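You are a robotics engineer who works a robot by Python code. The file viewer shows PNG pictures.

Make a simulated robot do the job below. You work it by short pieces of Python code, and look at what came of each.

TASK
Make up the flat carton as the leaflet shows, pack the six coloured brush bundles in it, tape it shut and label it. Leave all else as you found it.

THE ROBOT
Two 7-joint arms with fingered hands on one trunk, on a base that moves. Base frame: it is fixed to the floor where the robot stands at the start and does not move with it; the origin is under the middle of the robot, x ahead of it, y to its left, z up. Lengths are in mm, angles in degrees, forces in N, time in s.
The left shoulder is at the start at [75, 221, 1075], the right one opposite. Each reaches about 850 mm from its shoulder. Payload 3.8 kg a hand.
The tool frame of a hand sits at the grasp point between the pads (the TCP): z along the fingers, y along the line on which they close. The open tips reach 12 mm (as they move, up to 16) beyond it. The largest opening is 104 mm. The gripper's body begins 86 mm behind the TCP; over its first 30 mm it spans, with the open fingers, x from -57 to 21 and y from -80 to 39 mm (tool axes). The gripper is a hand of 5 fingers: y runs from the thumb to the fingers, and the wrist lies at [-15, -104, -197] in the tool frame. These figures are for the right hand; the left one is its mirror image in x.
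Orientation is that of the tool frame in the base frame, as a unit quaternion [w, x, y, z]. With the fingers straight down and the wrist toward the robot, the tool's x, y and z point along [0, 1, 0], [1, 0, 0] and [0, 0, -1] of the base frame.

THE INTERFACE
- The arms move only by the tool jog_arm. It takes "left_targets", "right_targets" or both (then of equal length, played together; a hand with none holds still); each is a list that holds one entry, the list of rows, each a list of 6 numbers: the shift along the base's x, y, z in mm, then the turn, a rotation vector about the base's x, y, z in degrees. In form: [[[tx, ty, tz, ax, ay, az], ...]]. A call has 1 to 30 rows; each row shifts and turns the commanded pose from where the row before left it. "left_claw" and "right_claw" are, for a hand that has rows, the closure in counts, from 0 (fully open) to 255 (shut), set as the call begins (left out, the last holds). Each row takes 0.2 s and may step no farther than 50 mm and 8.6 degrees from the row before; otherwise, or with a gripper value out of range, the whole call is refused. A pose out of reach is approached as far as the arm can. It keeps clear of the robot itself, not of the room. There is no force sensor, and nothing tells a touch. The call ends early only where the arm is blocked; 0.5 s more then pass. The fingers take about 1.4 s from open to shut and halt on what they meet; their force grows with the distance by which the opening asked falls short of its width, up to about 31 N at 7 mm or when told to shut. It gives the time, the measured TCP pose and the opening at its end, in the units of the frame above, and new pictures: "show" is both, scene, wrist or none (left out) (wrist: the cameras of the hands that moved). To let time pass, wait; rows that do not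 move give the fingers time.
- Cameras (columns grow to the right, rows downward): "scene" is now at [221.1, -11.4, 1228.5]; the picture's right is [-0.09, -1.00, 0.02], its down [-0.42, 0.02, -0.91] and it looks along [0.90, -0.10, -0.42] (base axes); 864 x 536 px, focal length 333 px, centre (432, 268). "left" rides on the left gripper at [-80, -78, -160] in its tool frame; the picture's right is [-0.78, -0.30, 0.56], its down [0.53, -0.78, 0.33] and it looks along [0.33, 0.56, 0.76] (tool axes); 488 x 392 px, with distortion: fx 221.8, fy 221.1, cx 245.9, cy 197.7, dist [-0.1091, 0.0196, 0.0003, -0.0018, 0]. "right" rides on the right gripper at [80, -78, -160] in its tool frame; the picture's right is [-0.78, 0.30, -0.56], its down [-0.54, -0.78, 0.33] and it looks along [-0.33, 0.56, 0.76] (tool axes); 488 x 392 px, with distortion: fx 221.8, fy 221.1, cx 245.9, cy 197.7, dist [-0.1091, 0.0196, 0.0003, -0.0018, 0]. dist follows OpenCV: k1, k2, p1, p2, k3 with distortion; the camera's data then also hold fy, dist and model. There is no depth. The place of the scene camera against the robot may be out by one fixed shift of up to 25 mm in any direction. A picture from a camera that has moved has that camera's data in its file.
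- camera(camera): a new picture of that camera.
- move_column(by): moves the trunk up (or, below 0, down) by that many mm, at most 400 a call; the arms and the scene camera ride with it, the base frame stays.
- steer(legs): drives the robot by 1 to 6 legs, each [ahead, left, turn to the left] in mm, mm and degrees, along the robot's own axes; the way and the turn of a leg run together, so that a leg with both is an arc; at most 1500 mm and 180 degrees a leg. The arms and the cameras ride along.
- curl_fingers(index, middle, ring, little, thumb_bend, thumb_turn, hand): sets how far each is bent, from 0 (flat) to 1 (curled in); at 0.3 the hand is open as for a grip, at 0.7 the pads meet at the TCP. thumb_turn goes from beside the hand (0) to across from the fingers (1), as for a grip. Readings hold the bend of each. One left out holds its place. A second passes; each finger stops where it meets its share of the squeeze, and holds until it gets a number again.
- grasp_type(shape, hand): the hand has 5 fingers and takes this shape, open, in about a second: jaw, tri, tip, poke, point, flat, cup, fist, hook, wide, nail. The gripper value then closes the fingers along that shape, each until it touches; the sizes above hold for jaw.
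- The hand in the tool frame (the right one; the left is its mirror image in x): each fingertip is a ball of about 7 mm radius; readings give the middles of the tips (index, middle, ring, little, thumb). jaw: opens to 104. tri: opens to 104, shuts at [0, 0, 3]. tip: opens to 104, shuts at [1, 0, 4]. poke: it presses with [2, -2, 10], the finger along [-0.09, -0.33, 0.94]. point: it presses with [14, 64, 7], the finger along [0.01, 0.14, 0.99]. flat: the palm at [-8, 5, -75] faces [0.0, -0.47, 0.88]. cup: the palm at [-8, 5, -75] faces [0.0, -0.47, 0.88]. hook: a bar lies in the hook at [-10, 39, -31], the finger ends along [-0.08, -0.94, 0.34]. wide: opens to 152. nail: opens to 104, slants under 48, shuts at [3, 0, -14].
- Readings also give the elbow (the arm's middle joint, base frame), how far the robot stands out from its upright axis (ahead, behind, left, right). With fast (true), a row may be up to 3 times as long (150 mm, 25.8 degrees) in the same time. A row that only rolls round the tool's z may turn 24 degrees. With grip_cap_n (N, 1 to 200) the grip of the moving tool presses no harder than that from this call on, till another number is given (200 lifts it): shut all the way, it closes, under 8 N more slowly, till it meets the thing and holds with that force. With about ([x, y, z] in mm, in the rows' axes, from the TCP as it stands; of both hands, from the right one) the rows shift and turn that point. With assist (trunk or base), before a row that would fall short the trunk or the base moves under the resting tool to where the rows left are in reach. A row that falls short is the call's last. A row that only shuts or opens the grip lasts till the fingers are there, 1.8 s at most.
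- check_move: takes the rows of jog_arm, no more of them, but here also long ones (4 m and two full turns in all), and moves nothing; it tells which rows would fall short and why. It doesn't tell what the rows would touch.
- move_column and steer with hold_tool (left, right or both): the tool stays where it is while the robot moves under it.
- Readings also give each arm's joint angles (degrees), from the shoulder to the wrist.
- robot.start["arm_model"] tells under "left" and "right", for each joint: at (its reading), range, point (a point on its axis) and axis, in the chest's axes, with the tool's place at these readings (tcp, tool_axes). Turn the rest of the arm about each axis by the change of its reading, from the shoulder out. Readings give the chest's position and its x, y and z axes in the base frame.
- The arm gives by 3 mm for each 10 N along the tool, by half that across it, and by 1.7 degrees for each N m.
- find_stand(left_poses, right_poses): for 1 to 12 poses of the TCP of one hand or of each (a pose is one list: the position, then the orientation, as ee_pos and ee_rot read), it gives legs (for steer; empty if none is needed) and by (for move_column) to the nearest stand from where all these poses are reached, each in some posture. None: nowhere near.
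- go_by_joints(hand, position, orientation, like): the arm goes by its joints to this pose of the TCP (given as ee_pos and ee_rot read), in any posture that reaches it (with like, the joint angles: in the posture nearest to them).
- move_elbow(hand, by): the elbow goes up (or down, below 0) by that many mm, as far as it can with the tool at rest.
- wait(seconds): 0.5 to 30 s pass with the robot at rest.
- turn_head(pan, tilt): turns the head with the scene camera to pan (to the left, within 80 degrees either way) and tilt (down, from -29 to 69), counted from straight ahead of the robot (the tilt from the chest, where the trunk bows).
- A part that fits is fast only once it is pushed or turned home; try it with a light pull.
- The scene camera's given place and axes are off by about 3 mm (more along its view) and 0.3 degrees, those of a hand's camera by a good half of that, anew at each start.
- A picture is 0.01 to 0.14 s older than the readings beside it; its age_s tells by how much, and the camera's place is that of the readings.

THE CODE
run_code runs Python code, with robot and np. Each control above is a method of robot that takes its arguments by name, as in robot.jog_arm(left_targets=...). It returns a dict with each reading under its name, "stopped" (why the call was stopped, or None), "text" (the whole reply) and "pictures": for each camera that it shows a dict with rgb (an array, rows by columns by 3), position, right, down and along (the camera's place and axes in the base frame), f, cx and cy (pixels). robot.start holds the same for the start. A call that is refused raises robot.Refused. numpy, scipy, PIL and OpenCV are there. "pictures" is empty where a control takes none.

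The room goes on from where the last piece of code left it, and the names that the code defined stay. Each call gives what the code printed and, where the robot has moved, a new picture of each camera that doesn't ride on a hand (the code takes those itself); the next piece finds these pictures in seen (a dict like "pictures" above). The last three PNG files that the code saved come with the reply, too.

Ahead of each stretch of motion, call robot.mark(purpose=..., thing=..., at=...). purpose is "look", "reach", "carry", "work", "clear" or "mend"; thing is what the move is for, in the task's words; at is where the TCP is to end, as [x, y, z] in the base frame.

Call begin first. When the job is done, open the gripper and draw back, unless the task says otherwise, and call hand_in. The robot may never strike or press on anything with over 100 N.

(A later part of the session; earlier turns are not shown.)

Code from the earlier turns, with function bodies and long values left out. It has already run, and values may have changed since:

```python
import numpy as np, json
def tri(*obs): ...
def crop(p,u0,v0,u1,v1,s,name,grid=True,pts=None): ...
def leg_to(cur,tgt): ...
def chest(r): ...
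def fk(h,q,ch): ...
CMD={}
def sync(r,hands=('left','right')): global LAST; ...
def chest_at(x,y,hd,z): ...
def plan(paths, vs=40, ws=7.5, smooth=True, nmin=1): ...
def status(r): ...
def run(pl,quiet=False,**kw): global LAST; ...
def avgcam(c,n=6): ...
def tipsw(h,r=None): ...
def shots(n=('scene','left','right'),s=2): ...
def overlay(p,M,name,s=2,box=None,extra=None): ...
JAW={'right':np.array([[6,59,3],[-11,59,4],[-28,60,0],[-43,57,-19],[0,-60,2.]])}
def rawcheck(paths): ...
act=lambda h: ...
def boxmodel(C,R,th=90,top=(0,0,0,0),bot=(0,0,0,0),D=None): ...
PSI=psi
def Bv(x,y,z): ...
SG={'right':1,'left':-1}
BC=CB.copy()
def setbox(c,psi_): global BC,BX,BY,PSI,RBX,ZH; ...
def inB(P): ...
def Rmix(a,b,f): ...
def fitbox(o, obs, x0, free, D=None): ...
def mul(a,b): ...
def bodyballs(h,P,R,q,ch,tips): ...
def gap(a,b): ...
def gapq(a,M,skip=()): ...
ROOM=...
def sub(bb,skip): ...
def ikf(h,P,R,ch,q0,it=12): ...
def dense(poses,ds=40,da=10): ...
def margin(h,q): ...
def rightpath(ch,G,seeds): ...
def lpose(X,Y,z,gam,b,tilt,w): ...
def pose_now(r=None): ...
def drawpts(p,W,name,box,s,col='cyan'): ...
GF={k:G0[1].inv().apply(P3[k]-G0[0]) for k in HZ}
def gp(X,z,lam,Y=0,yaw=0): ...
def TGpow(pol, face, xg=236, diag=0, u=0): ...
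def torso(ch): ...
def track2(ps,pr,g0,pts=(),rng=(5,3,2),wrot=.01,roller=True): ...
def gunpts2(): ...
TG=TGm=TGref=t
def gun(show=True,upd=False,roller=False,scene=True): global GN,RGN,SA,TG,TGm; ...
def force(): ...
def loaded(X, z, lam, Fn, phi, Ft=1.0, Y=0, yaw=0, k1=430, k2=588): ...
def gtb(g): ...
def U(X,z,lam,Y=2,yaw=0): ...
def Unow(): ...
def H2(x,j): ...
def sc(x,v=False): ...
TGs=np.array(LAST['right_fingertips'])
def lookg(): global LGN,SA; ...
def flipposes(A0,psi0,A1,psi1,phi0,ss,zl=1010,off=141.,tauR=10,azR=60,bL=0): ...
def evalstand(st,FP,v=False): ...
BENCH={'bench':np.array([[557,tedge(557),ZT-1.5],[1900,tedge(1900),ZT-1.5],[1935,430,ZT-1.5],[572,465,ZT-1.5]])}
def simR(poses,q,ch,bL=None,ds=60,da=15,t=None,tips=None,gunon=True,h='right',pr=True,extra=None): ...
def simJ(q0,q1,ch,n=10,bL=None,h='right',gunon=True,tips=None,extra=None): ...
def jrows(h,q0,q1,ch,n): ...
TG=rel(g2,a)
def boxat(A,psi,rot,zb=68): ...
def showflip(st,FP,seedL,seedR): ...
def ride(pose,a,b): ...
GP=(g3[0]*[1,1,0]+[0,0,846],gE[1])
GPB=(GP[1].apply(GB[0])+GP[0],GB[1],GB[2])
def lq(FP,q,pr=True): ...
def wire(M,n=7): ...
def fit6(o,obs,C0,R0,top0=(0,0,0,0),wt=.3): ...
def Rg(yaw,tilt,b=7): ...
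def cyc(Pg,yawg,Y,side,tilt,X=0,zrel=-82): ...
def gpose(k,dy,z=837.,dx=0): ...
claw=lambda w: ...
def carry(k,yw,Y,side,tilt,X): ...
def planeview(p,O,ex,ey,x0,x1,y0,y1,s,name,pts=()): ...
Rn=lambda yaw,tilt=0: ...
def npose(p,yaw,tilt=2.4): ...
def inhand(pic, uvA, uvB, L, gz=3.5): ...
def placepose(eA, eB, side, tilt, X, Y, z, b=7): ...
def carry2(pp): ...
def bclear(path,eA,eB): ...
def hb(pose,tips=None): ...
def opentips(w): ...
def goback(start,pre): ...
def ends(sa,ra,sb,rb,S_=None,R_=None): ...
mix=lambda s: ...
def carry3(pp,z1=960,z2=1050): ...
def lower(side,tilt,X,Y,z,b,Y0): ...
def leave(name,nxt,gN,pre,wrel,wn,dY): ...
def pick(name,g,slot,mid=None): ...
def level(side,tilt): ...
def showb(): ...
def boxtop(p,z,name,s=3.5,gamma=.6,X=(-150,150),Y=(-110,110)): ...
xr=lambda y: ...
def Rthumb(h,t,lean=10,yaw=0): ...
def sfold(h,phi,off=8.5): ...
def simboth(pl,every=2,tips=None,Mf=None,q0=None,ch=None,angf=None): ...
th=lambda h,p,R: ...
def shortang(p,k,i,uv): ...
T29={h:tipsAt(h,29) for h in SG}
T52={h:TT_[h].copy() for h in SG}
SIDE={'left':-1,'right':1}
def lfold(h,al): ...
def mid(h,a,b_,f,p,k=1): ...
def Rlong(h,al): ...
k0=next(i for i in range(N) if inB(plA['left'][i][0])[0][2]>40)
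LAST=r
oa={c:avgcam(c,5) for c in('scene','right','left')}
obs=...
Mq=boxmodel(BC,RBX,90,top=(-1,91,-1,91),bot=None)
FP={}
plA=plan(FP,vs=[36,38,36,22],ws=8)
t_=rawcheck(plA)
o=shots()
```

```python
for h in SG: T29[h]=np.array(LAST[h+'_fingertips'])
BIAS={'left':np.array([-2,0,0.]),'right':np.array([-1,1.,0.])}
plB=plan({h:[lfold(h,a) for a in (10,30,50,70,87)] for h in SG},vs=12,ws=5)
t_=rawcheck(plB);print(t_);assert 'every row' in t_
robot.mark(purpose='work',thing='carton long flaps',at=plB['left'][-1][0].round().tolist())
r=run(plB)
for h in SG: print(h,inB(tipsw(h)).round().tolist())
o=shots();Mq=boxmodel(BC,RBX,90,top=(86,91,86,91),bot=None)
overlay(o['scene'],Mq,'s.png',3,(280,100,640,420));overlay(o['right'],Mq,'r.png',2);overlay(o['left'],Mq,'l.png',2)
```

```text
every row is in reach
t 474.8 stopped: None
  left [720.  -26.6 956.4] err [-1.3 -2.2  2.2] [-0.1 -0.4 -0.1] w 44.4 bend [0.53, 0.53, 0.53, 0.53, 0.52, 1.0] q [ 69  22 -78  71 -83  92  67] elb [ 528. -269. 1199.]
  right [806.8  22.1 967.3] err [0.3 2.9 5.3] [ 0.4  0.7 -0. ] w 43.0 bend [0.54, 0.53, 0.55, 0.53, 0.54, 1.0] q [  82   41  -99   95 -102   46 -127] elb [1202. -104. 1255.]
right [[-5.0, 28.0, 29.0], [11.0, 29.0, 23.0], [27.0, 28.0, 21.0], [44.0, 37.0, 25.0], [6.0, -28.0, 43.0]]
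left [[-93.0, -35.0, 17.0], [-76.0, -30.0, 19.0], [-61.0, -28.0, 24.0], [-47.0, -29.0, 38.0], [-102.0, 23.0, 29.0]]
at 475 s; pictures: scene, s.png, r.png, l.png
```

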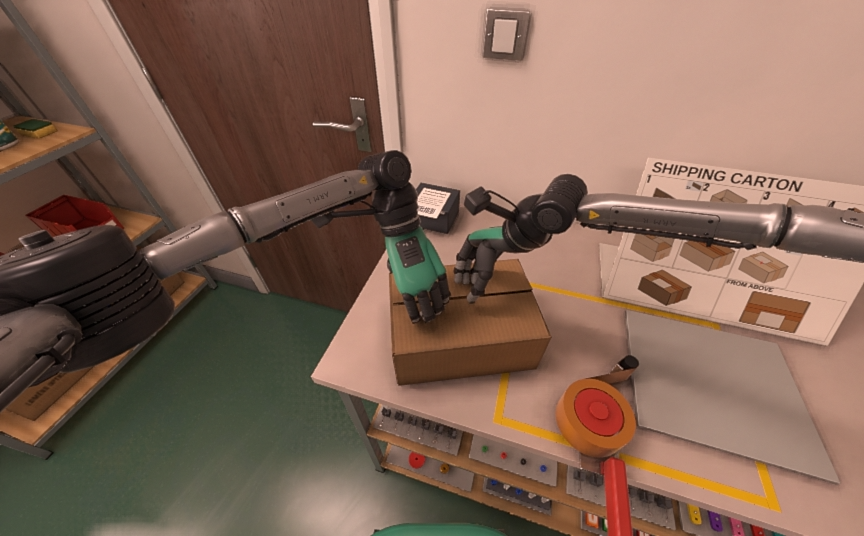

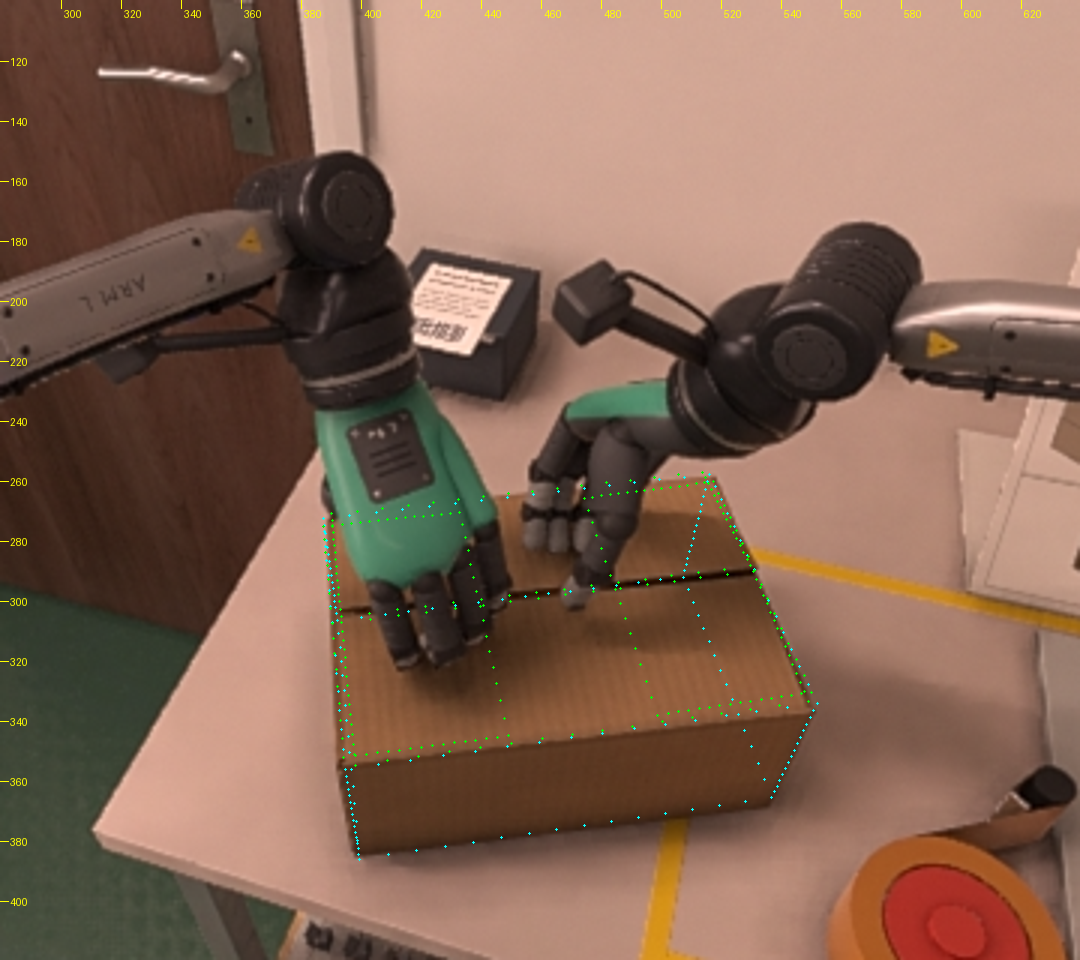

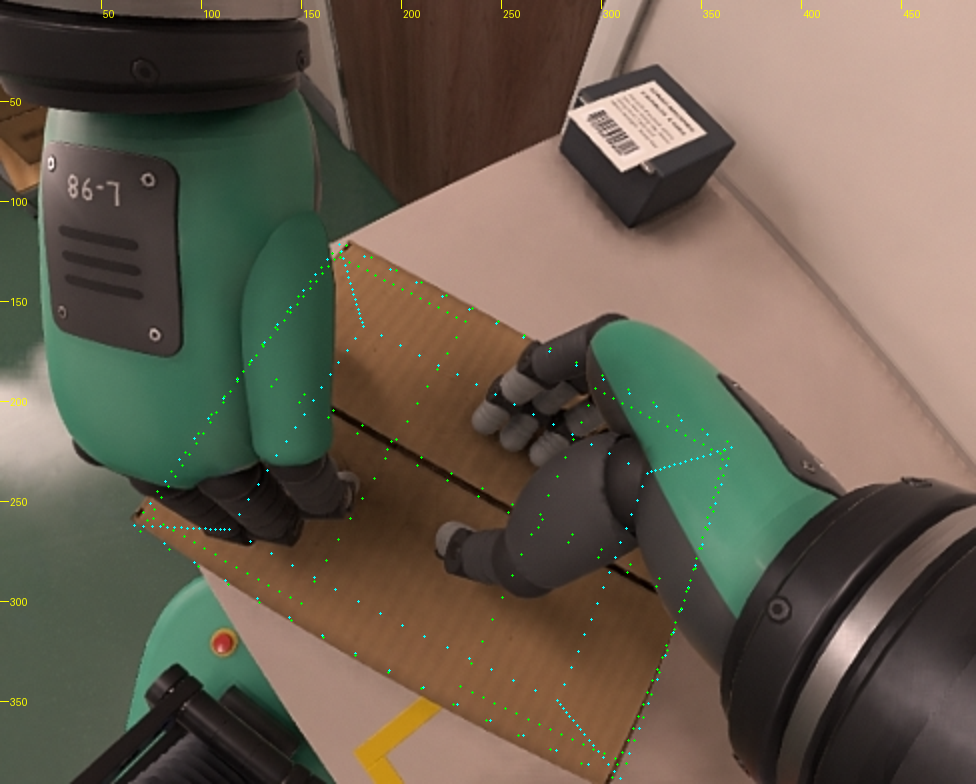

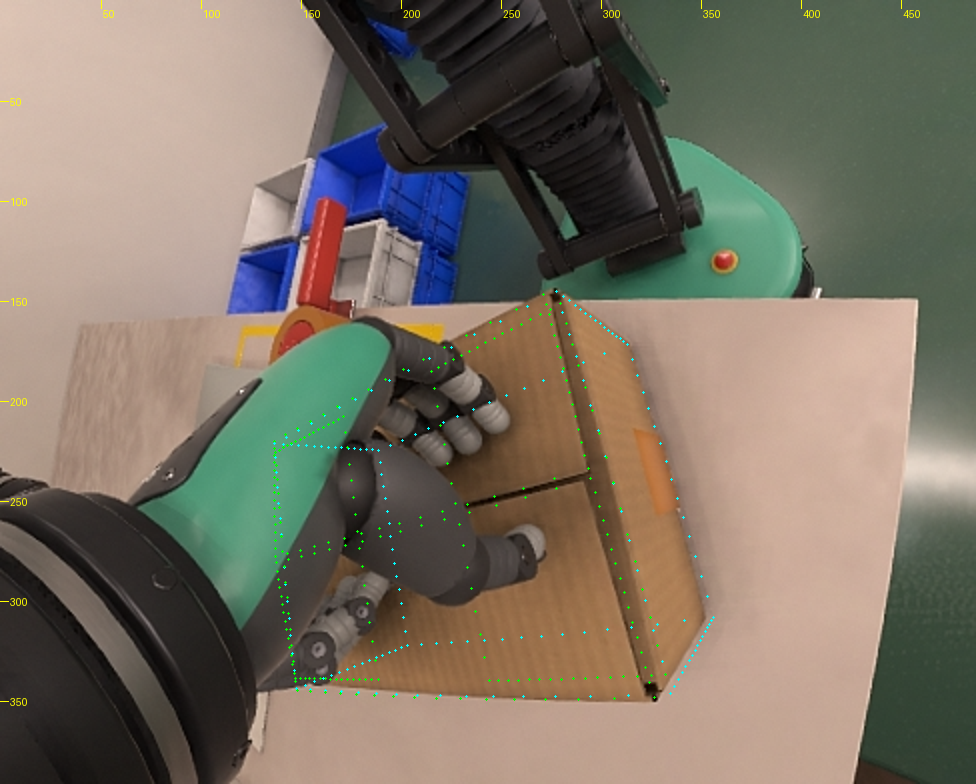

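```python
HL=lpose(-101,27,8.5,-75,4,1,29)[0];Hm=lpose(-101,26,15,-75,4,4,29)[0]
Pr,Rr=CMD['right']
robot.mark(purpose='work',thing='carton long flaps',at=HL[0].round().tolist())
r=run(plan({'left':[Hm,HL,HL],'right':[(Pr,Rr),(Pr+[0,0,4],Rr),(Pr+Bv(14,0,32),Rr)]},vs=[5,4,16],ws=3))
for h in SG: print(h,inB(tipsw(h)).round(1).tolist())
o=shots();Mc=boxmodel(BC,RBX,90,top=(90,91,90,91),bot=None)
overlay(o['scene'],Mc,'s.png',4,(320,200,600,420));overlay(o['right'],Mc,'r.png',2);overlay(o['left'],Mc,'l.png',3,(180,120,420,380))
```

```text
t 476.5 stopped: None
  left [717.9 -25.5 947.5] err [-1.3 -3.2  7.3] [-0.1 -0.3 -0.1] w 42.1 bend [0.53, 0.53, 0.53, 0.53, 0.54, 1.0] q [ 69  16 -77  56 -78  98  61] elb [ 552. -255. 1194.]
  right [820.7  26.8 996.2] err [1.4 1.7 2.2] [-0.1  0.7 -0.2] w 43.0 bend [0.54, 0.53, 0.53, 0.53, 0.54, 1.0] q [  84   43  -98   97  -98   49 -129] elb [1217. -107. 1267.]
right [[9.5, 26.3, 57.9], [25.4, 27.3, 51.4], [41.5, 28.0, 48.7], [58.4, 34.8, 53.1], [21.0, -29.7, 71.7]]
left [[-93.7, -33.7, 13.3], [-77.3, -28.7, 14.6], [-62.5, -26.2, 19.0], [-47.8, -23.9, 32.9], [-103.7, 24.2, 14.5]]
at 476 s; pictures: scene, s.png, r.png, l.png
```

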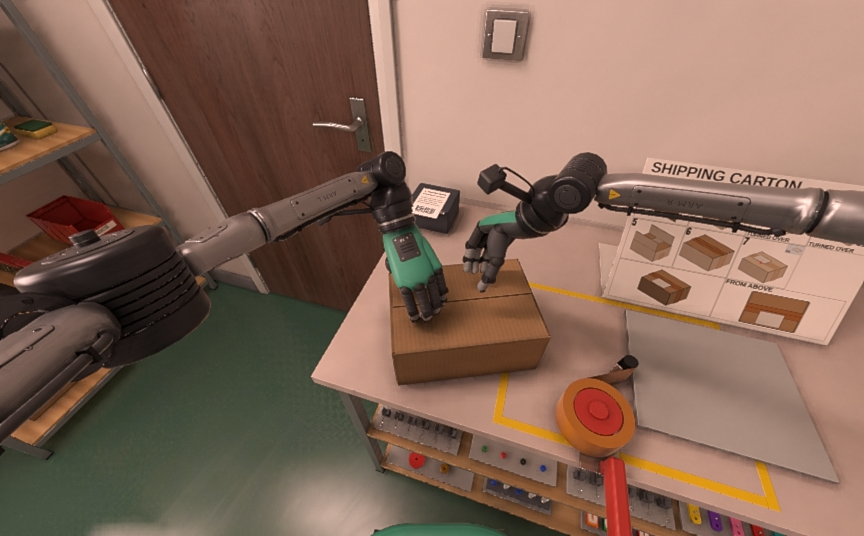

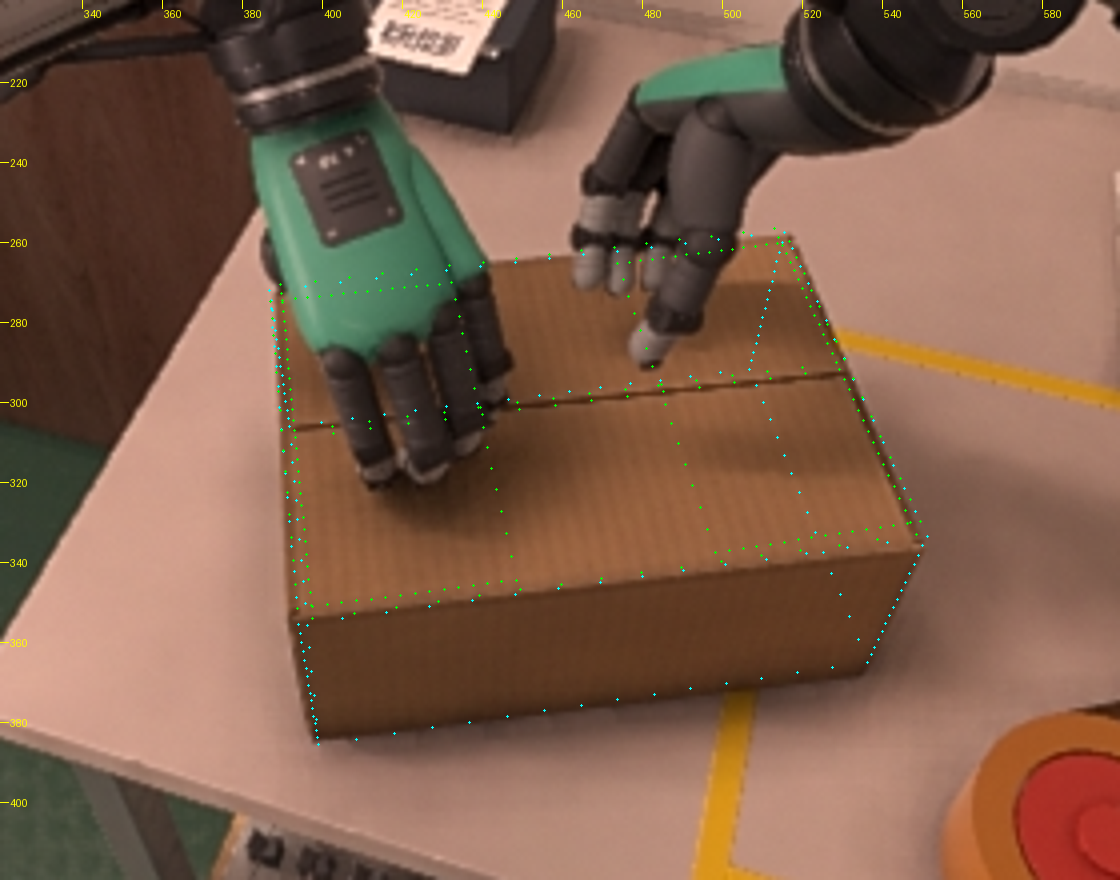

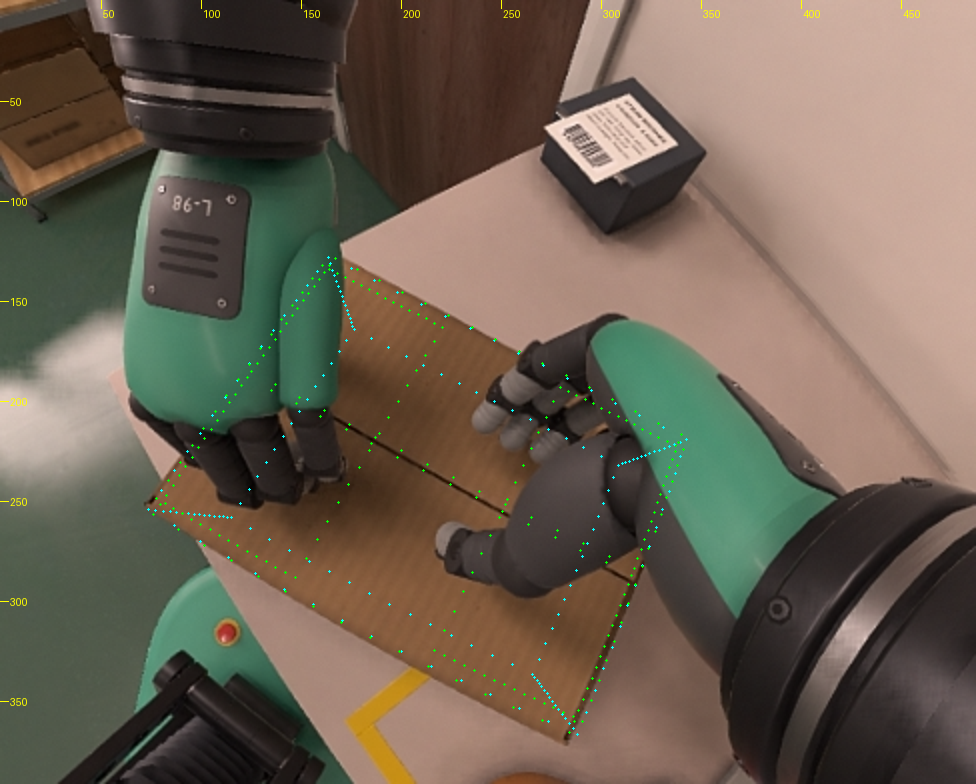

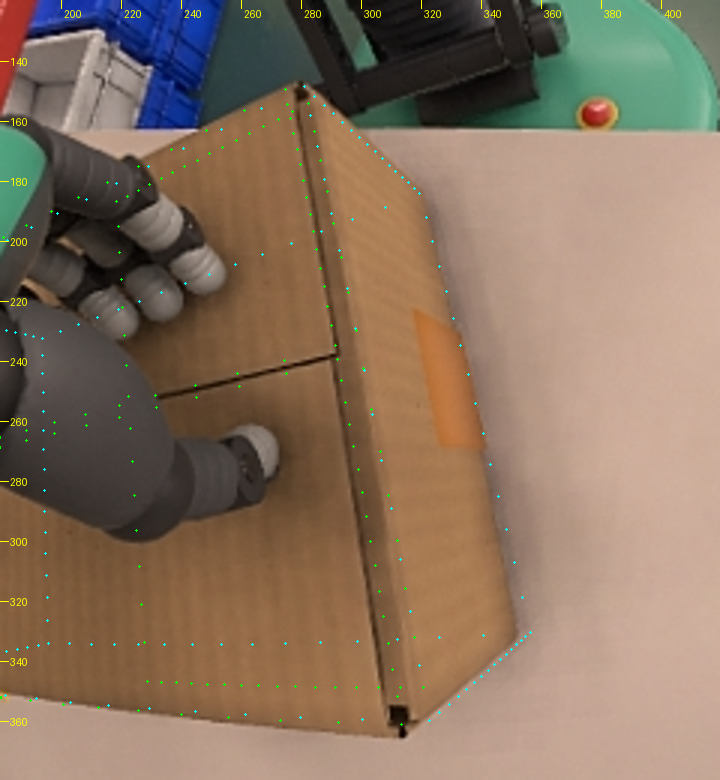

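```python
tp=TGpow(1,[0,-1,0],xg=238)
print('TG',TG[0],'tp',tp[0],np.degrees((TG[1]*tp[1].inv()).as_rotvec()),'TGref',TGref[0],np.degrees((TGref[1]*tp[1].inv()).as_rotvec()))
print(GF,GP[0],GP[1].as_matrix().round(2),TGs,pose_now(),chest(LAST)[0],list(ROOM),list(BENCH))
```

```text
TG [217.  -96.8 -35.4] tp [224.  -93.5 -30.9] [-0.5 15.3  1.6] TGref [219.1 -94.7 -32.2] [-3.2 10.7  3.3]
{'roller': array([ 0. ,  0. , 25.5]), 'hub': array([107. , -62.1,  28. ]), 'plate': array([181.5, -75. , -26.5]), 'blade': array([ 11. , -26.1,  24.5]), 'plateF': array([178.7, -17.3, -26.5])} [1112.4   13.   846. ] [[ 0.  1.  0.]
 [-1.  0.  0.]
 [ 0.  0.  1.]] [[  4.6  -6.6 -56.5]
 [ -9.7  -9.  -56. ]
 [-22.6 -13.9 -60.1]
 [-27.8 -20.1 -52.1]
 [-12.2 -67.5  -3.3]] [897.8, -452.1, 106.0] [ 907.4 -478.3 1297.8] ['leaf', 'leafside', 'wall', 'tray', 'dispR', 'dispT'] ['bench']
at 476 s; pictures: none, as the robot has not moved
```

```python
import time
Pg=mul(GP,TG);print(Pg[0],'wrist',Pg[1].apply([-15,-104,-197])+Pg[0])
GRIP=[(Pg[0]+[80,-5,50],Pg[1]),(Pg[0]+[40,-2,20],Pg[1]),Pg,(Pg[0]+[0,0,50],Pg[1])]
STK=dense([gp(*s) for s in [(158,-50,-46),(143,-50,-48),(143,0,-43),(120,14,-15),(100,13,4),(25,13,6),(-118,13,9),(-135,18,25),(-153,14,43),(-156,-2,54),(-146,-9,55),(-146,-54,55.5),(-148,-54,38),(-182,-56,36)]],60,15)
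P2,R2h,T2,tl=H2([21,-14,-32,-118,62],0)
seedsT=[[20,60,-40,90,90,-40,100],[40,40,-50,70,-60,60,-100],[30,50,-30,80,60,-50,60],[60,60,-80,90,-90,60,-60],[10,40,-10,90,0,-50,170],[30,40,-30,70,100,-60,-100]]
def gripok(ch):
    best=None
    for q in ([12,72,-55,104,-98,31,-81],[12,72,-55,104,82,-31,99],[0,40,-10,100,-110,50,-60],[0,40,-10,100,70,-50,120]):
        mg=99;gp_=(999,)
        for P,R in GRIP:
            q,e=ikf('right',P,R,ch,q,30)
            if e>1: mg=-1;break
            mg=min(mg,margin('right',q).min());bb=bodyballs('right',P,R,q,ch,JAW['right']);gp_=min(gp_,gap(sub(bb,['upper']),torso(ch)),gapq(sub(bb,['f0','f1','f2','f3','th','palm']),{**ROOM,**BENCH}))
        if mg>0 and (best is None or min(3*mg,gp_[0])>best[0]): best=(round(min(3*mg,gp_[0])),round(mg),gp_,q.round().tolist())
    return best
def leftok(ch,BBs):
    out=[];q=np.array(LAST['left_joint angles'])
    for (P,R),T,xm in((HL,T29['left'],20),((P2,R2h),T2,-999)):
        q,e=ikf('left',P,R,ch,q,40)
        if e>1: return None
        bb=bodyballs('left',P,R,q,ch,T);g_=min([gap(bb,b) for X,b in BBs if X>=xm]+[gap(sub(bb,['upper']),torso(ch))]);out.append((round(min(g_[0],3*margin('left',q).min())),g_,q.round().tolist()))
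    return out
t0=time.time();res=[]
for x in (600,650,700,750,800):
  for y in (-450,-490,-530):
    for hd in (68,78,88):
      for z in (1210,1290):
        ch=chest_at(x,y,hd,z);g_=gripok(ch)
        if not g_: continue
        b=rightpath(ch,STK,seedsT[:4])
        if not b: continue
        l=leftok(ch,b[4])
        if l: res.append((min(g_[0],b[0],l[0][0],l[1][0]),(x,y,hd,z),g_,b[1],b[2],b[3][0].round().tolist(),b[3][-1].round().tolist(),l))
res.sort(key=lambda a:-a[0]);print(len(res),time.time()-t0)
for r_ in res[:10]: print(r_)
```

```text
[1015.7 -204.   810.6] wrist [1143.  -263.6  984. ]
18 18.298810482025146
(20, (650, -450, 78, 1290), (101, 40, (101, 'cuff', 'bench'), [10.0, 86.0, -50.0, 104.0, -69.0, 38.0, -113.0]), 8, (20, 'roll', 'leafside'), [64.0, 25.0, -42.0, 22.0, 109.0, -39.0, -124.0], [57.0, -8.0, -105.0, 97.0, -38.0, -103.0, -37.0], [(53, (53, 'f3', 'roller'), [64.0, 28.0, -74.0, 80.0, -80.0, 78.0, 95.0]), (24, (24, 'f0', 'roller'), [50.0, 39.0, -61.0, 74.0, -58.0, 57.0, 134.0])])
(np.float64(19.073436256742283), (650, -450, 78, 1210), (78, 26, (101, 'cuff', 'bench'), [8.0, 106.0, -45.0, 118.0, -52.0, 34.0, -118.0]), 6, (20, 'roll', 'leafside'), [64.0, 42.0, -48.0, 54.0, 97.0, -38.0, -94.0], [61.0, -9.0, -96.0, 107.0, -41.0, -106.0, -51.0], [(53, (53, 'f3', 'roller'), [72.0, 32.0, -70.0, 92.0, -77.0, 83.0, 106.0]), (24, (24, 'f0', 'roller'), [58.0, 47.0, -59.0, 90.0, -59.0, 57.0, 148.0])])
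(np.float64(17.32269031080125), (600, -490, 88, 1210), (65, 22, (101, 'cuff', 'bench'), [12.0, 113.0, -58.0, 109.0, -25.0, 35.0, -142.0]), 6, (20, 'roll', 'leafside'), [66.0, 46.0, -40.0, 37.0, 106.0, -44.0, -110.0], [63.0, 9.0, -91.0, 117.0, -39.0, -107.0, -50.0], [(53, (53, 'f3', 'roller'), [79.0, 2.0, -73.0, 58.0, -78.0, 88.0, 93.0]), (23, (23, 'fore', 'f3'), [67.0, 17.0, -61.0, 60.0, -65.0, 66.0, 143.0])])
(np.float64(16.314169307166907), (600, -450, 78, 1210), (100, 33, (101, 'cuff', 'bench'), [10.0, 105.0, -46.0, 109.0, -44.0, 40.0, -128.0]), 5, (20, 'roll', 'leafside'), [68.0, 37.0, -40.0, 38.0, 100.0, -45.0, -109.0], [64.0, 0.0, -97.0, 117.0, -39.0, -107.0, -50.0], [(53, (53, 'f3', 'roller'), [74.0, 23.0, -71.0, 85.0, -78.0, 82.0, 107.0]), (24, (24, 'f0', 'roller'), [59.0, 40.0, -60.0, 87.0, -65.0, 55.0, 152.0])])
(np.float64(15.331609724867235), (650, -450, 88, 1210), (66, 22, (101, 'cuff', 'bench'), [73.0, 116.0, -107.0, 122.0, 115.0, -42.0, 66.0]), 5, (20, 'roll', 'leafside'), [52.0, 60.0, -42.0, 68.0, 100.0, -33.0, -88.0], [56.0, -2.0, -91.0, 111.0, -48.0, -109.0, -57.0], [(53, (53, 'f3', 'roller'), [75.0, 17.0, -72.0, 80.0, -78.0, 86.0, 100.0]), (24, (24, 'f0', 'roller'), [62.0, 31.0, -61.0, 78.0, -64.0, 63.0, 146.0])])
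(15, (600, -450, 88, 1290), (49, 16, (101, 'cuff', 'bench'), [-50.0, 55.0, 29.0, 100.0, -86.0, 62.0, -119.0]), 9, (20, 'roll', 'leafside'), [55.0, 42.0, -35.0, 30.0, 113.0, -42.0, -125.0], [47.0, 11.0, -96.0, 111.0, -51.0, -103.0, -44.0], [(53, (53, 'f3', 'roller'), [68.0, 3.0, -77.0, 58.0, -81.0, 81.0, 89.0]), (15, (15, 'fore', 'f3'), [56.0, 15.0, -63.0, 56.0, -65.0, 62.0, 134.0])])
(np.float64(14.499847451659775), (650, -450, 68, 1210), (95, 32, (101, 'cuff', 'bench'), [24.0, 84.0, -44.0, 112.0, -77.0, 55.0, -102.0]), 5, (15, 'fore', 'torso'), [75.0, 20.0, -51.0, 30.0, 101.0, -41.0, -108.0], [37.0, -14.0, -89.0, 103.0, -58.0, -85.0, -63.0], [(53, (53, 'f3', 'roller'), [68.0, 47.0, -67.0, 102.0, -75.0, 79.0, 109.0]), (24, (24, 'f0', 'roller'), [52.0, 65.0, -58.0, 99.0, -51.0, 49.0, 145.0])])
(14, (650, -490, 88, 1210), (79, 26, (101, 'cuff', 'bench'), [11.0, 114.0, -56.0, 118.0, -31.0, 27.0, -133.0]), 6, (20, 'roll', 'leafside'), [63.0, 52.0, -50.0, 53.0, 105.0, -35.0, -96.0], [60.0, -0.0, -89.0, 107.0, -42.0, -105.0, -53.0], [(53, (53, 'f3', 'roller'), [77.0, 12.0, -72.0, 68.0, -77.0, 89.0, 93.0]), (14, (14, 'fore', 'f3'), [66.0, 24.0, -61.0, 64.0, -62.0, 68.0, 141.0])])
(12, (700, -450, 88, 1210), (42, 14, (101, 'cuff', 'bench'), [77.0, 116.0, -111.0, 130.0, 103.0, -39.0, 79.0]), 7, (20, 'roll', 'leafside'), [54.0, 62.0, -49.0, 77.0, 90.0, -27.0, -72.0], [53.0, -11.0, -89.0, 100.0, -50.0, -106.0, -57.0], [(53, (53, 'f3', 'roller'), [74.0, 25.0, -71.0, 86.0, -76.0, 88.0, 99.0]), (12, (12, 'upper', 'wrist'), [62.0, 37.0, -61.0, 80.0, -59.0, 66.0, 142.0])])
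(np.float64(10.45340381158568), (650, -490, 78, 1210), (93, 31, (101, 'cuff', 'bench'), [-28.0, 67.0, 16.0, 113.0, 92.0, -67.0, 80.0]), 3, (20, 'roll', 'leafside'), [73.0, 29.0, -45.0, 32.0, 98.0, -41.0, -107.0], [82.0, -11.0, -104.0, 102.0, -18.0, -108.0, -34.0], [(53, (53, 'f3', 'roller'), [74.0, 28.0, -69.0, 81.0, -76.0, 86.0, 99.0]), (24, (24, 'f0', 'roller'), [61.0, 41.0, -59.0, 78.0, -59.0, 62.0, 144.0])])
at 476 s; pictures: none, as the robot has not moved
```

```python
res=[]
for x in (630,660,690):
  for y in (-435,-455):
    for hd in (74,80,86):
      for z in (1250,1297):
        ch=chest_at(x,y,hd,z);g_=gripok(ch)
        if not g_: continue
        b=rightpath(ch,STK,[[64,25,-42,40,109,-39,-124],[50,50,-35,50,100,-40,-100]])
        if not b: continue
        l=leftok(ch,b[4]);Q=np.array(b[3])
        tg_=min(gap(sub(bb,['upper']),torso(ch))[0] for X_,bb in b[4])
        if l: res.append((round(min(g_[0],3*b[1],tg_,Q[:,3].min(),l[1][0])),(x,y,hd,z),g_[1],b[1],tg_,Q[0].round().tolist(),Q[-3].round().tolist(),round(Q[:,3].min()),l[1]))
res.sort(key=lambda a:-a[0])
for r_ in res[:14]: print(r_)
print({k:LAST[k] for k in LAST if 'stand' in k or 'ahead' in k or 'out' in k})
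```

```text
(24, (630, -435, 80, 1297), 33, 9, 27, [58.0, 32.0, -41.0, 29.0, 110.0, -39.0, -123.0], [52.0, -3.0, -108.0, 97.0, -49.0, -103.0, -44.0], 29, (24, (24, 'f0', 'roller'), [49.0, 34.0, -62.0, 73.0, -61.0, 56.0, 136.0]))
(24, (660, -435, 80, 1297), 37, 8, 37, [54.0, 36.0, -45.0, 42.0, 107.0, -33.0, -112.0], [54.0, -9.0, -110.0, 91.0, -45.0, -105.0, -42.0], 42, (24, (24, 'f0', 'roller'), [49.0, 38.0, -62.0, 75.0, -58.0, 57.0, 134.0]))
(24, (660, -455, 74, 1250), 34, 8, 29, [66.0, 24.0, -41.0, 33.0, 96.0, -40.0, -110.0], [36.0, -10.0, -92.0, 94.0, -65.0, -84.0, -59.0], 33, (24, (24, 'f0', 'roller'), [51.0, 51.0, -60.0, 86.0, -55.0, 55.0, 140.0]))
(21, (630, -435, 86, 1297), 19, 7, 37, [48.0, 45.0, -39.0, 45.0, 111.0, -35.0, -115.0], [50.0, 2.0, -105.0, 100.0, -52.0, -106.0, -46.0], 45, (21, (21, 'fore', 'f3'), [52.0, 25.0, -63.0, 65.0, -63.0, 60.0, 134.0]))
(18, (630, -435, 74, 1250), 36, 6, 18, [64.0, 28.0, -39.0, 35.0, 98.0, -42.0, -112.0], [64.0, -9.0, -110.0, 102.0, -40.0, -107.0, -46.0], 35, (24, (24, 'f0', 'roller'), [51.0, 49.0, -60.0, 90.0, -59.0, 51.0, 144.0]))
(18, (630, -455, 80, 1250), 35, 6, 46, [61.0, 35.0, -37.0, 38.0, 98.0, -41.0, -110.0], [63.0, -4.0, -107.0, 103.0, -41.0, -107.0, -46.0], 38, (24, (24, 'f0', 'roller'), [56.0, 37.0, -61.0, 78.0, -62.0, 58.0, 142.0]))
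(18, (660, -435, 74, 1297), 40, 6, 22, [63.0, 19.0, -36.0, 21.0, 102.0, -39.0, -125.0], [50.0, -12.0, -109.0, 89.0, -49.0, -99.0, -44.0], 21, (24, (24, 'f0', 'roller'), [45.0, 48.0, -61.0, 82.0, -55.0, 53.0, 134.0]))
(18, (660, -435, 80, 1250), 28, 6, 36, [57.0, 45.0, -49.0, 57.0, 101.0, -32.0, -97.0], [59.0, -9.0, -106.0, 99.0, -44.0, -108.0, -49.0], 57, (24, (24, 'f0', 'roller'), [53.0, 44.0, -61.0, 85.0, -59.0, 56.0, 142.0]))
(18, (660, -435, 86, 1250), 26, 6, 44, [50.0, 56.0, -46.0, 65.0, 103.0, -29.0, -93.0], [54.0, -4.0, -101.0, 101.0, -51.0, -107.0, -54.0], 65, (24, (24, 'f0', 'roller'), [56.0, 34.0, -62.0, 78.0, -62.0, 61.0, 141.0]))
(18, (660, -455, 80, 1250), 30, 6, 54, [61.0, 39.0, -48.0, 48.0, 102.0, -34.0, -101.0], [64.0, -10.0, -108.0, 96.0, -38.0, -107.0, -45.0], 48, (24, (24, 'f0', 'roller'), [55.0, 41.0, -61.0, 79.0, -59.0, 59.0, 140.0]))
(18, (660, -455, 86, 1250), 28, 6, 63, [53.0, 51.0, -46.0, 58.0, 103.0, -31.0, -96.0], [59.0, -4.0, -103.0, 99.0, -45.0, -108.0, -50.0], 58, (20, (20, 'fore', 'f3'), [58.0, 31.0, -62.0, 72.0, -61.0, 63.0, 139.0]))
(18, (690, -455, 80, 1250), 26, 6, 36, [56.0, 39.0, -43.0, 55.0, 90.0, -34.0, -92.0], [34.0, -12.0, -88.0, 90.0, -69.0, -86.0, -60.0], 55, (23, (23, 'fore', 'f3'), [54.0, 45.0, -61.0, 80.0, -56.0, 61.0, 137.0]))
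(17, (660, -455, 80, 1297), 39, 8, 55, [60.0, 28.0, -42.0, 27.0, 108.0, -37.0, -121.0], [56.0, -10.0, -110.0, 89.0, -42.0, -103.0, -40.0], 27, (17, (17, 'fore', 'f3'), [51.0, 35.0, -61.0, 68.0, -58.0, 60.0, 132.0]))
(17, (690, -435, 80, 1297), 32, 7, 17, [53.0, 38.0, -49.0, 50.0, 102.0, -29.0, -103.0], [29.0, -11.0, -91.0, 84.0, -71.0, -86.0, -53.0], 50, (21, (21, 'fore', 'f3'), [48.0, 42.0, -62.0, 76.0, -55.0, 59.0, 131.0]))
{"left joints allow a turn about the tool's z of": [260.0, -90.0], "right joints allow a turn about the tool's z of": [130.0, -20.0], 'stands out': [618.0, 365.0, 359.0, 471.0]}
at 476 s; pictures: none, as the robot has not moved
```

```python
ST=(660,-445,80);cur=pose_now();ch=chest(LAST);leg=leg_to(cur,ST);print(leg)
RIDE=(Pg[0]+[70,10,190],Pg[1]);rR=ride(RIDE,ST,cur);print(rR[0])
Pr,Rr=CMD['right'];print(np.degrees((rR[1]*Rr.inv()).as_rotvec()))
RP=[(Pr+[70,5,35],Rmix(Rr,rR[1],.15)),(Pr+(rR[0]-Pr)*.6+[0,0,45],Rmix(Rr,rR[1],.6)),rR]
pl=plan({'right':RP},vs=40,ws=7.5);bL=bodyballs('left',*act('left'),LAST['left_joint angles'],ch,None)
qR=simR(pl['right'][::2]+[rR],np.array(LAST['right_joint angles']),ch,bL,ds=200,da=50,gunon=False,tips=JAW['right'],extra=GPB);print(rawcheck(pl))
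qL=np.array(LAST['left_joint angles'])
def arc(cur,leg,s):
    th=np.radians(leg[2])*s;v=np.array(leg[:2])*s
    if abs(th)>1e-6: v=np.array([[np.sin(th),-(1-np.cos(th))],[1-np.cos(th),np.sin(th)]])/th@v
    h=np.radians(cur[2]);return (*(np.array(cur[:2])+np.array([[np.cos(h),-np.sin(h)],[np.sin(h),np.cos(h)]])@v),cur[2]+np.degrees(th))
for s in np.linspace(0,1,6):
    st=arc(cur,leg,s);c_=chest_at(*st,1297);qL,e=ikf('left',*act('left'),c_,qL,30);pp=ride(rR,cur,st);q,e2=ikf('right',*pp,c_,qR,30);bb=bodyballs('right',*pp,q,c_,JAW['right'])
    print(np.round(st),qL.round(),round(e,1),fk('left',qL,c_)[2][3].round(),pp[0].round(),gap(bb,GPB)[0],gapq(bb,{**ROOM,**BENCH}))
```

```text
[19.704390246505177, 239.1491563544817, -26.0]
[1170.3  -39.9 1000.6]
[-45.6   9.5 -68.4]
[ 854.   29. 1015.] [  85   49  -96  100  -95   52 -128] 0.0 (44, 'f2', 't2') (162, 'f2', 'bench') (92, 'f0', 'f3') 286 (205, 'th', 'roll')
[ 916.   27. 1033.] [  86   61  -95  105  -88   54 -124] 0.1 (57, 'f2', 't0') (173, 'f2', 'bench') (142, 'f0', 'f3') 295 (200, 'th', 'roll')
[ 968.    9. 1040.] [  86   72  -95  111  -84   56 -118] 0.0 (72, 'f1', 't0') (172, 'f2', 'bench') (186, 'f0', 'f3') 299 (159, 'f3', 'blade')
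[1021.  -11. 1043.] [  85   83  -95  115  -79   58 -113] 0.0 (95, 'f0', 't1') (150, 'f3', 'tray') (237, 'f0', 'f3') 291 (124, 'f2', 'blade')
[1078.  -24. 1036.] [  84   93  -96  115  -73   59 -111] 0.0 (131, 'f0', 'w0') (120, 'f2', 'tray') (293, 'th', 'f3') 292 (103, 'f2', 'roller')
[1139.  -35. 1015.] [  81  100  -99  111  -67   59 -112] 0.1 (183, 'f0', 'w0') (93, 'f2', 'tray') (342, 'th', 'f3') 305 (95, 'f0', 'roller')
[1170.  -40. 1001.] [  80  102 -101  108  -64   60 -113] 0.0 (214, 'f0', 'w0') (78, 'f2', 'tray') (369, 'th', 'f3') 304 (98, 'f0', 'roller')
every row is in reach

[ 898. -452.  106.] [ 69.  18. -77.  59. -78.  97.  62.] 0.2 [ 547. -255. 1192.] [1170.  -40. 1001.] 98 (78, 'f2', 'tray')
[ 850. -459.  101.] [ 67.  20. -76.  64. -77.  94.  69.] 0.0 [ 507. -239. 1187.] [1159.  -74. 1001.] 105 (78, 'f2', 'tray')
[ 802. -462.   96.] [ 66.  23. -75.  69. -77.  90.  76.] 0.0 [ 470. -218. 1183.] [1145. -106. 1001.] 95 (83, 'f1', 'tray')
[ 755. -461.   90.] [ 65.  24. -75.  73. -78.  86.  82.] 0.0 [ 437. -193. 1179.] [1128. -137. 1001.] 89 (92, 'f0', 'tray')
[ 707. -455.   85.] [ 64.  26. -74.  77. -78.  83.  88.] 0.0 [ 407. -163. 1175.] [1108. -167. 1001.] 86 (106, 'f0', 'tray')
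[ 660. -445.   80.] [ 63.  27. -74.  81. -79.  79.  95.] 0.0 [ 381. -130. 1173.] [1086. -194. 1001.] 79 (124, 'f1', 'bench')
at 476 s; pictures: scene
```

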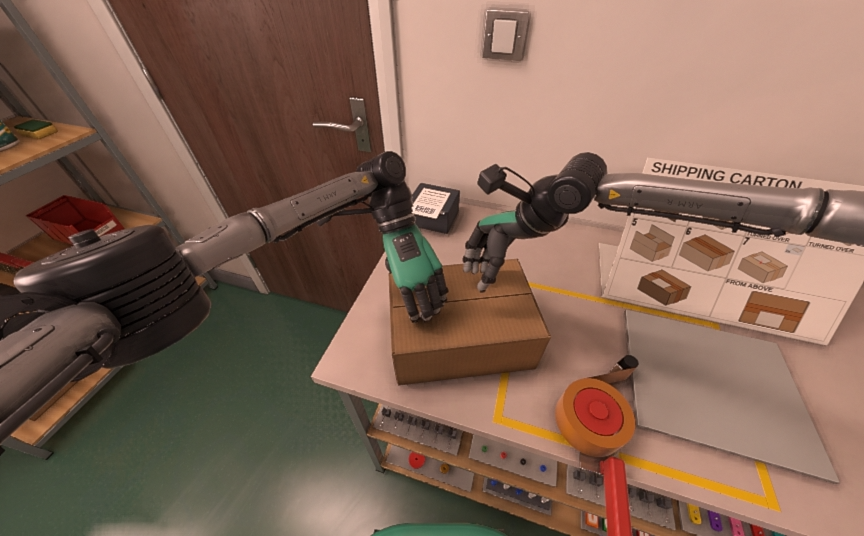

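```python
RIDE=(Pg[0]+[75,10,165],Pg[1]);rR=ride(RIDE,ST,cur)
RP=[(Pr+[70,5,30],Rmix(Rr,rR[1],.15)),(Pr+(rR[0]-Pr)*.6+[0,0,45],Rmix(Rr,rR[1],.6)),rR]
robot.mark(purpose='reach',thing='tape gun',at=Pg[0].round().tolist())
r=run(plan({'right':RP},vs=42,ws=7.5),right_claw=0);assert not r['stopped']
L0=inB(tipsw('left'))
r=robot.steer(legs=[leg_to(pose_now(),ST)],hold_tool='left');sync(r);status(r);print(r['text'][:300])
print(pose_now(),r['chest position'],(inB(tipsw('left'))-L0).round(1).tolist())
o=shots();overlay(o['scene'],Mc,'s.png',2);overlay(o['left'],Mc,'l.png',3,(180,120,420,380))
```

```text
t 480.1 stopped: None
  left [717.8 -25.2 947.3] err [-1.4 -2.9  7.1] [-0.1 -0.3 -0.1] w 44.6 bend [0.53, 0.53, 0.53, 0.53, 0.51, 1.0] q [ 69  16 -76  56 -78  98  61] elb [ 555. -256. 1191.]
  right [1172.9  -33.8  976.8] err [-1.9  3.9  1.2] [ 0.1  0.3 -0.6] w 96.4 bend [0.3, 0.3, 0.3, 0.3, 0.34, 0.97] q [  74  100  -99  104  -61   56 -116] elb [1392. -315. 1295.]
t 485.7 stopped: None
  left [718.2 -25.4 947.5] err [0. 0. 0.] [0. 0. 0.] w 42.5 bend [0.53, 0.53, 0.53, 0.53, 0.54, 1.0] q [ 63  27 -74  80 -79  79  94] elb [ 385. -131. 1170.]
  right [1091.8 -191.8  975.5] err [0. 0. 0.] [0. 0. 0.] w 96.4 bend [0.3, 0.3, 0.3, 0.3, 0.34, 0.97] q [  74  100  -99  104  -61   56 -116] elb [1164. -542. 1295.]
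time_s: 485.7
left_ee_pos: [718.2, -25.4, 947.5]
left_ee_rot: [-0.018, 0.94, 0.34, 0.033]
left_gripper_width: 42.5
left_shape: jaw
left_bend: [0.53, 0.53, 0.53, 0.53, 0.54, 1.0]
left_fingertips: [[-6.2, 28.3, 3.8], [11.4, 28.7, 3.8], [26.7, 30.0, 0.5], [42.4, 31.4, -12.3], [0.1, -29.9, 3.4]]
left_jo
[662.7, -444.9, 79.9] [656.0, -470.9, 1295.9] [[-0.3, 0.5, 0.3], [0.3, -0.3, 0.2], [0.3, -0.3, 0.3], [0.3, -0.3, 0.3], [-0.6, -0.6, -1.1]]
at 488 s; pictures: scene, r.png, s.png, l.png
```

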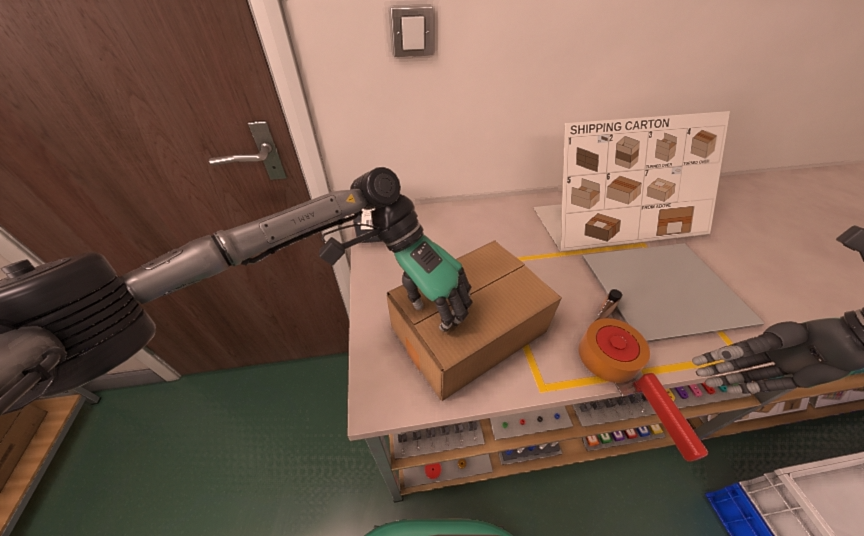

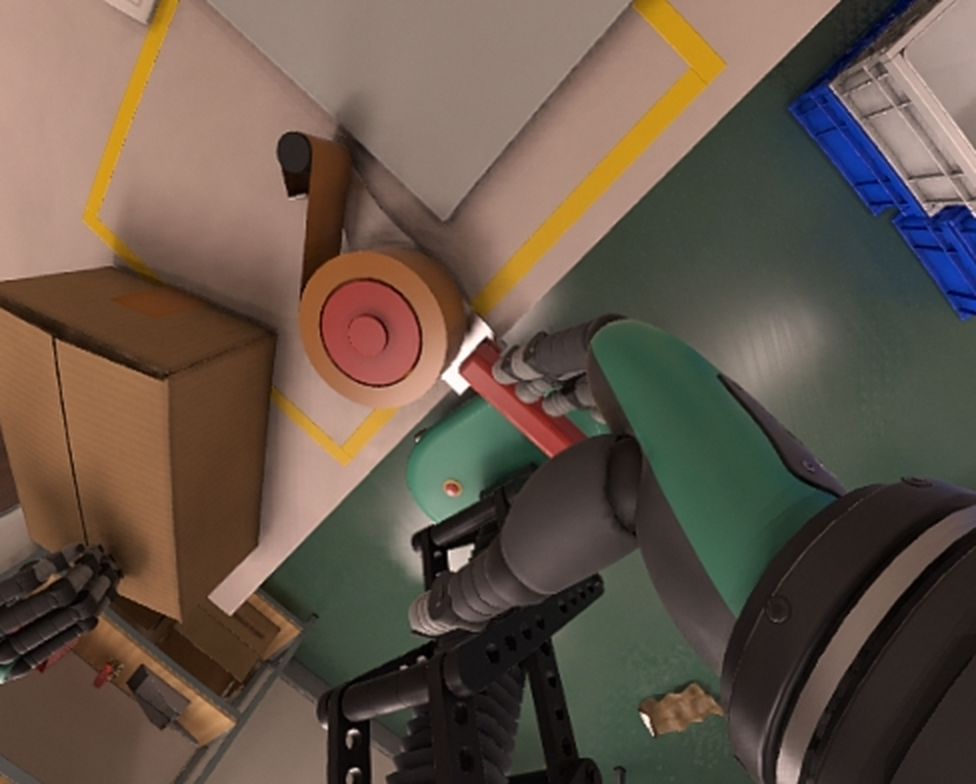

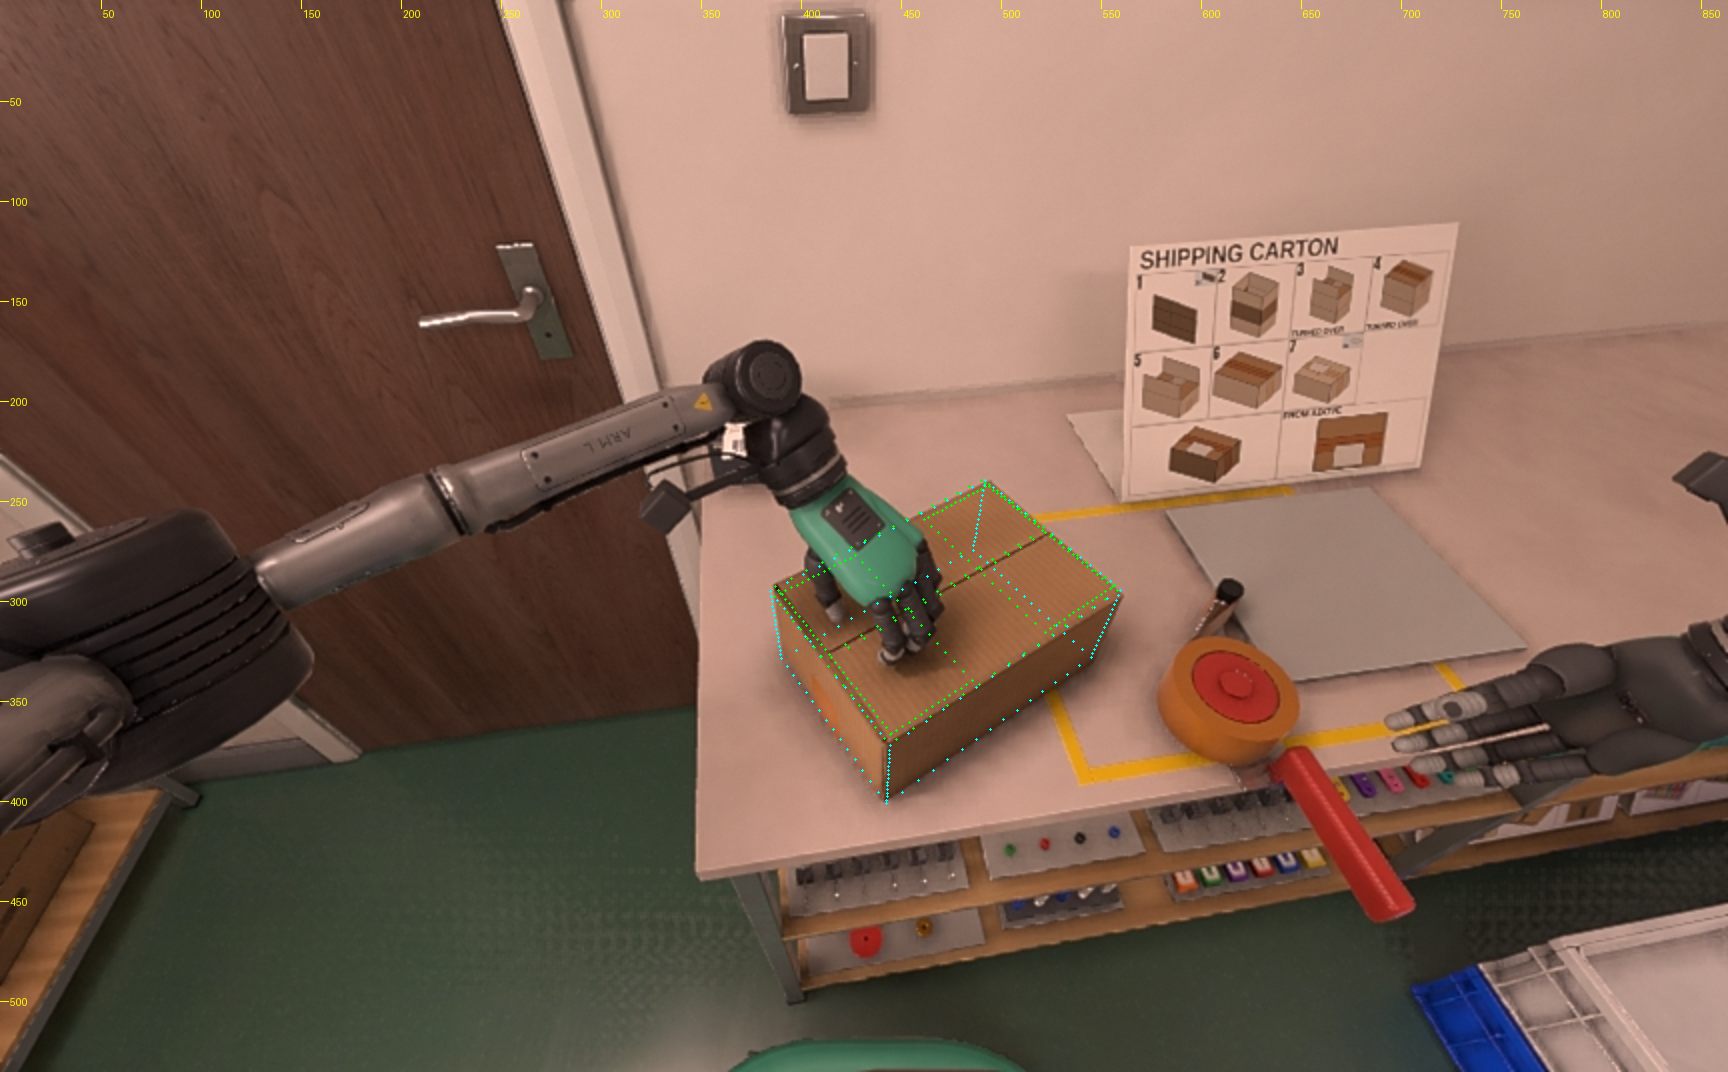

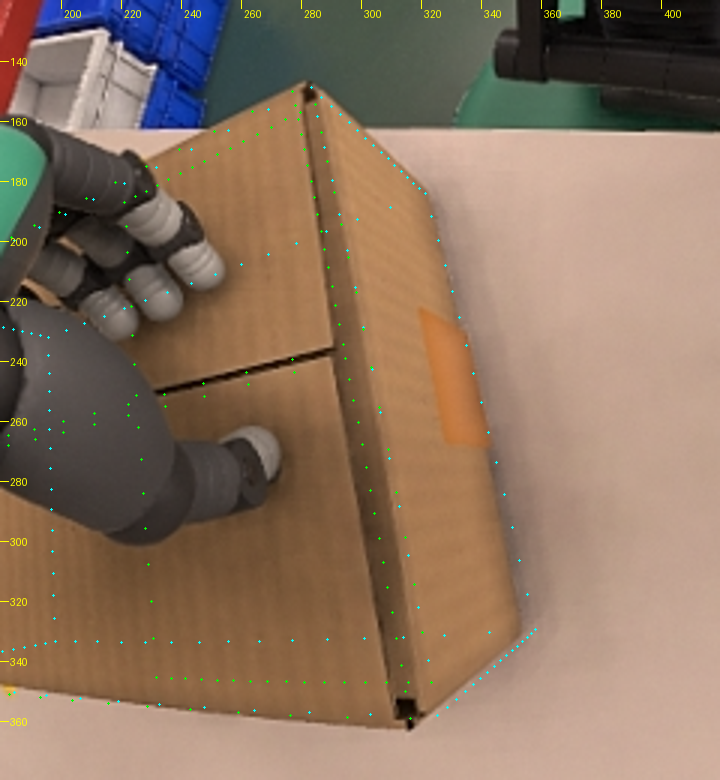

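```python
SA=avgcam('scene',6);RGN=avgcam('right',4);LGN=avgcam('left',3)
g3,med=track2(SA,RGN,GP,rng=(5,3,2,1.5),roller=True);print(med,g3[0],np.degrees((g3[1]*GP[1].inv()).as_rotvec()),g3[1].apply([238,-38,0])+g3[0],GP[1].apply([238,-38,0])+GP[0])
W=GP[1].apply(gunpts2())+GP[0]
drawpts(SA,W,'g.png',(560,270,730,470),5);drawpts(RGN,W,'g2.png',(0,40,330,340),3.5);crop(SA,370,220,580,410,6,'c.png')
```

```text
0.24715257480190583 [1113.1   12.7  844.7] [-1.3  0.8 -0.2] [1074.2 -225.1  850.7] [1074.4 -225.   846. ]
at 491 s; pictures: g.png, g2.png, c.png
```

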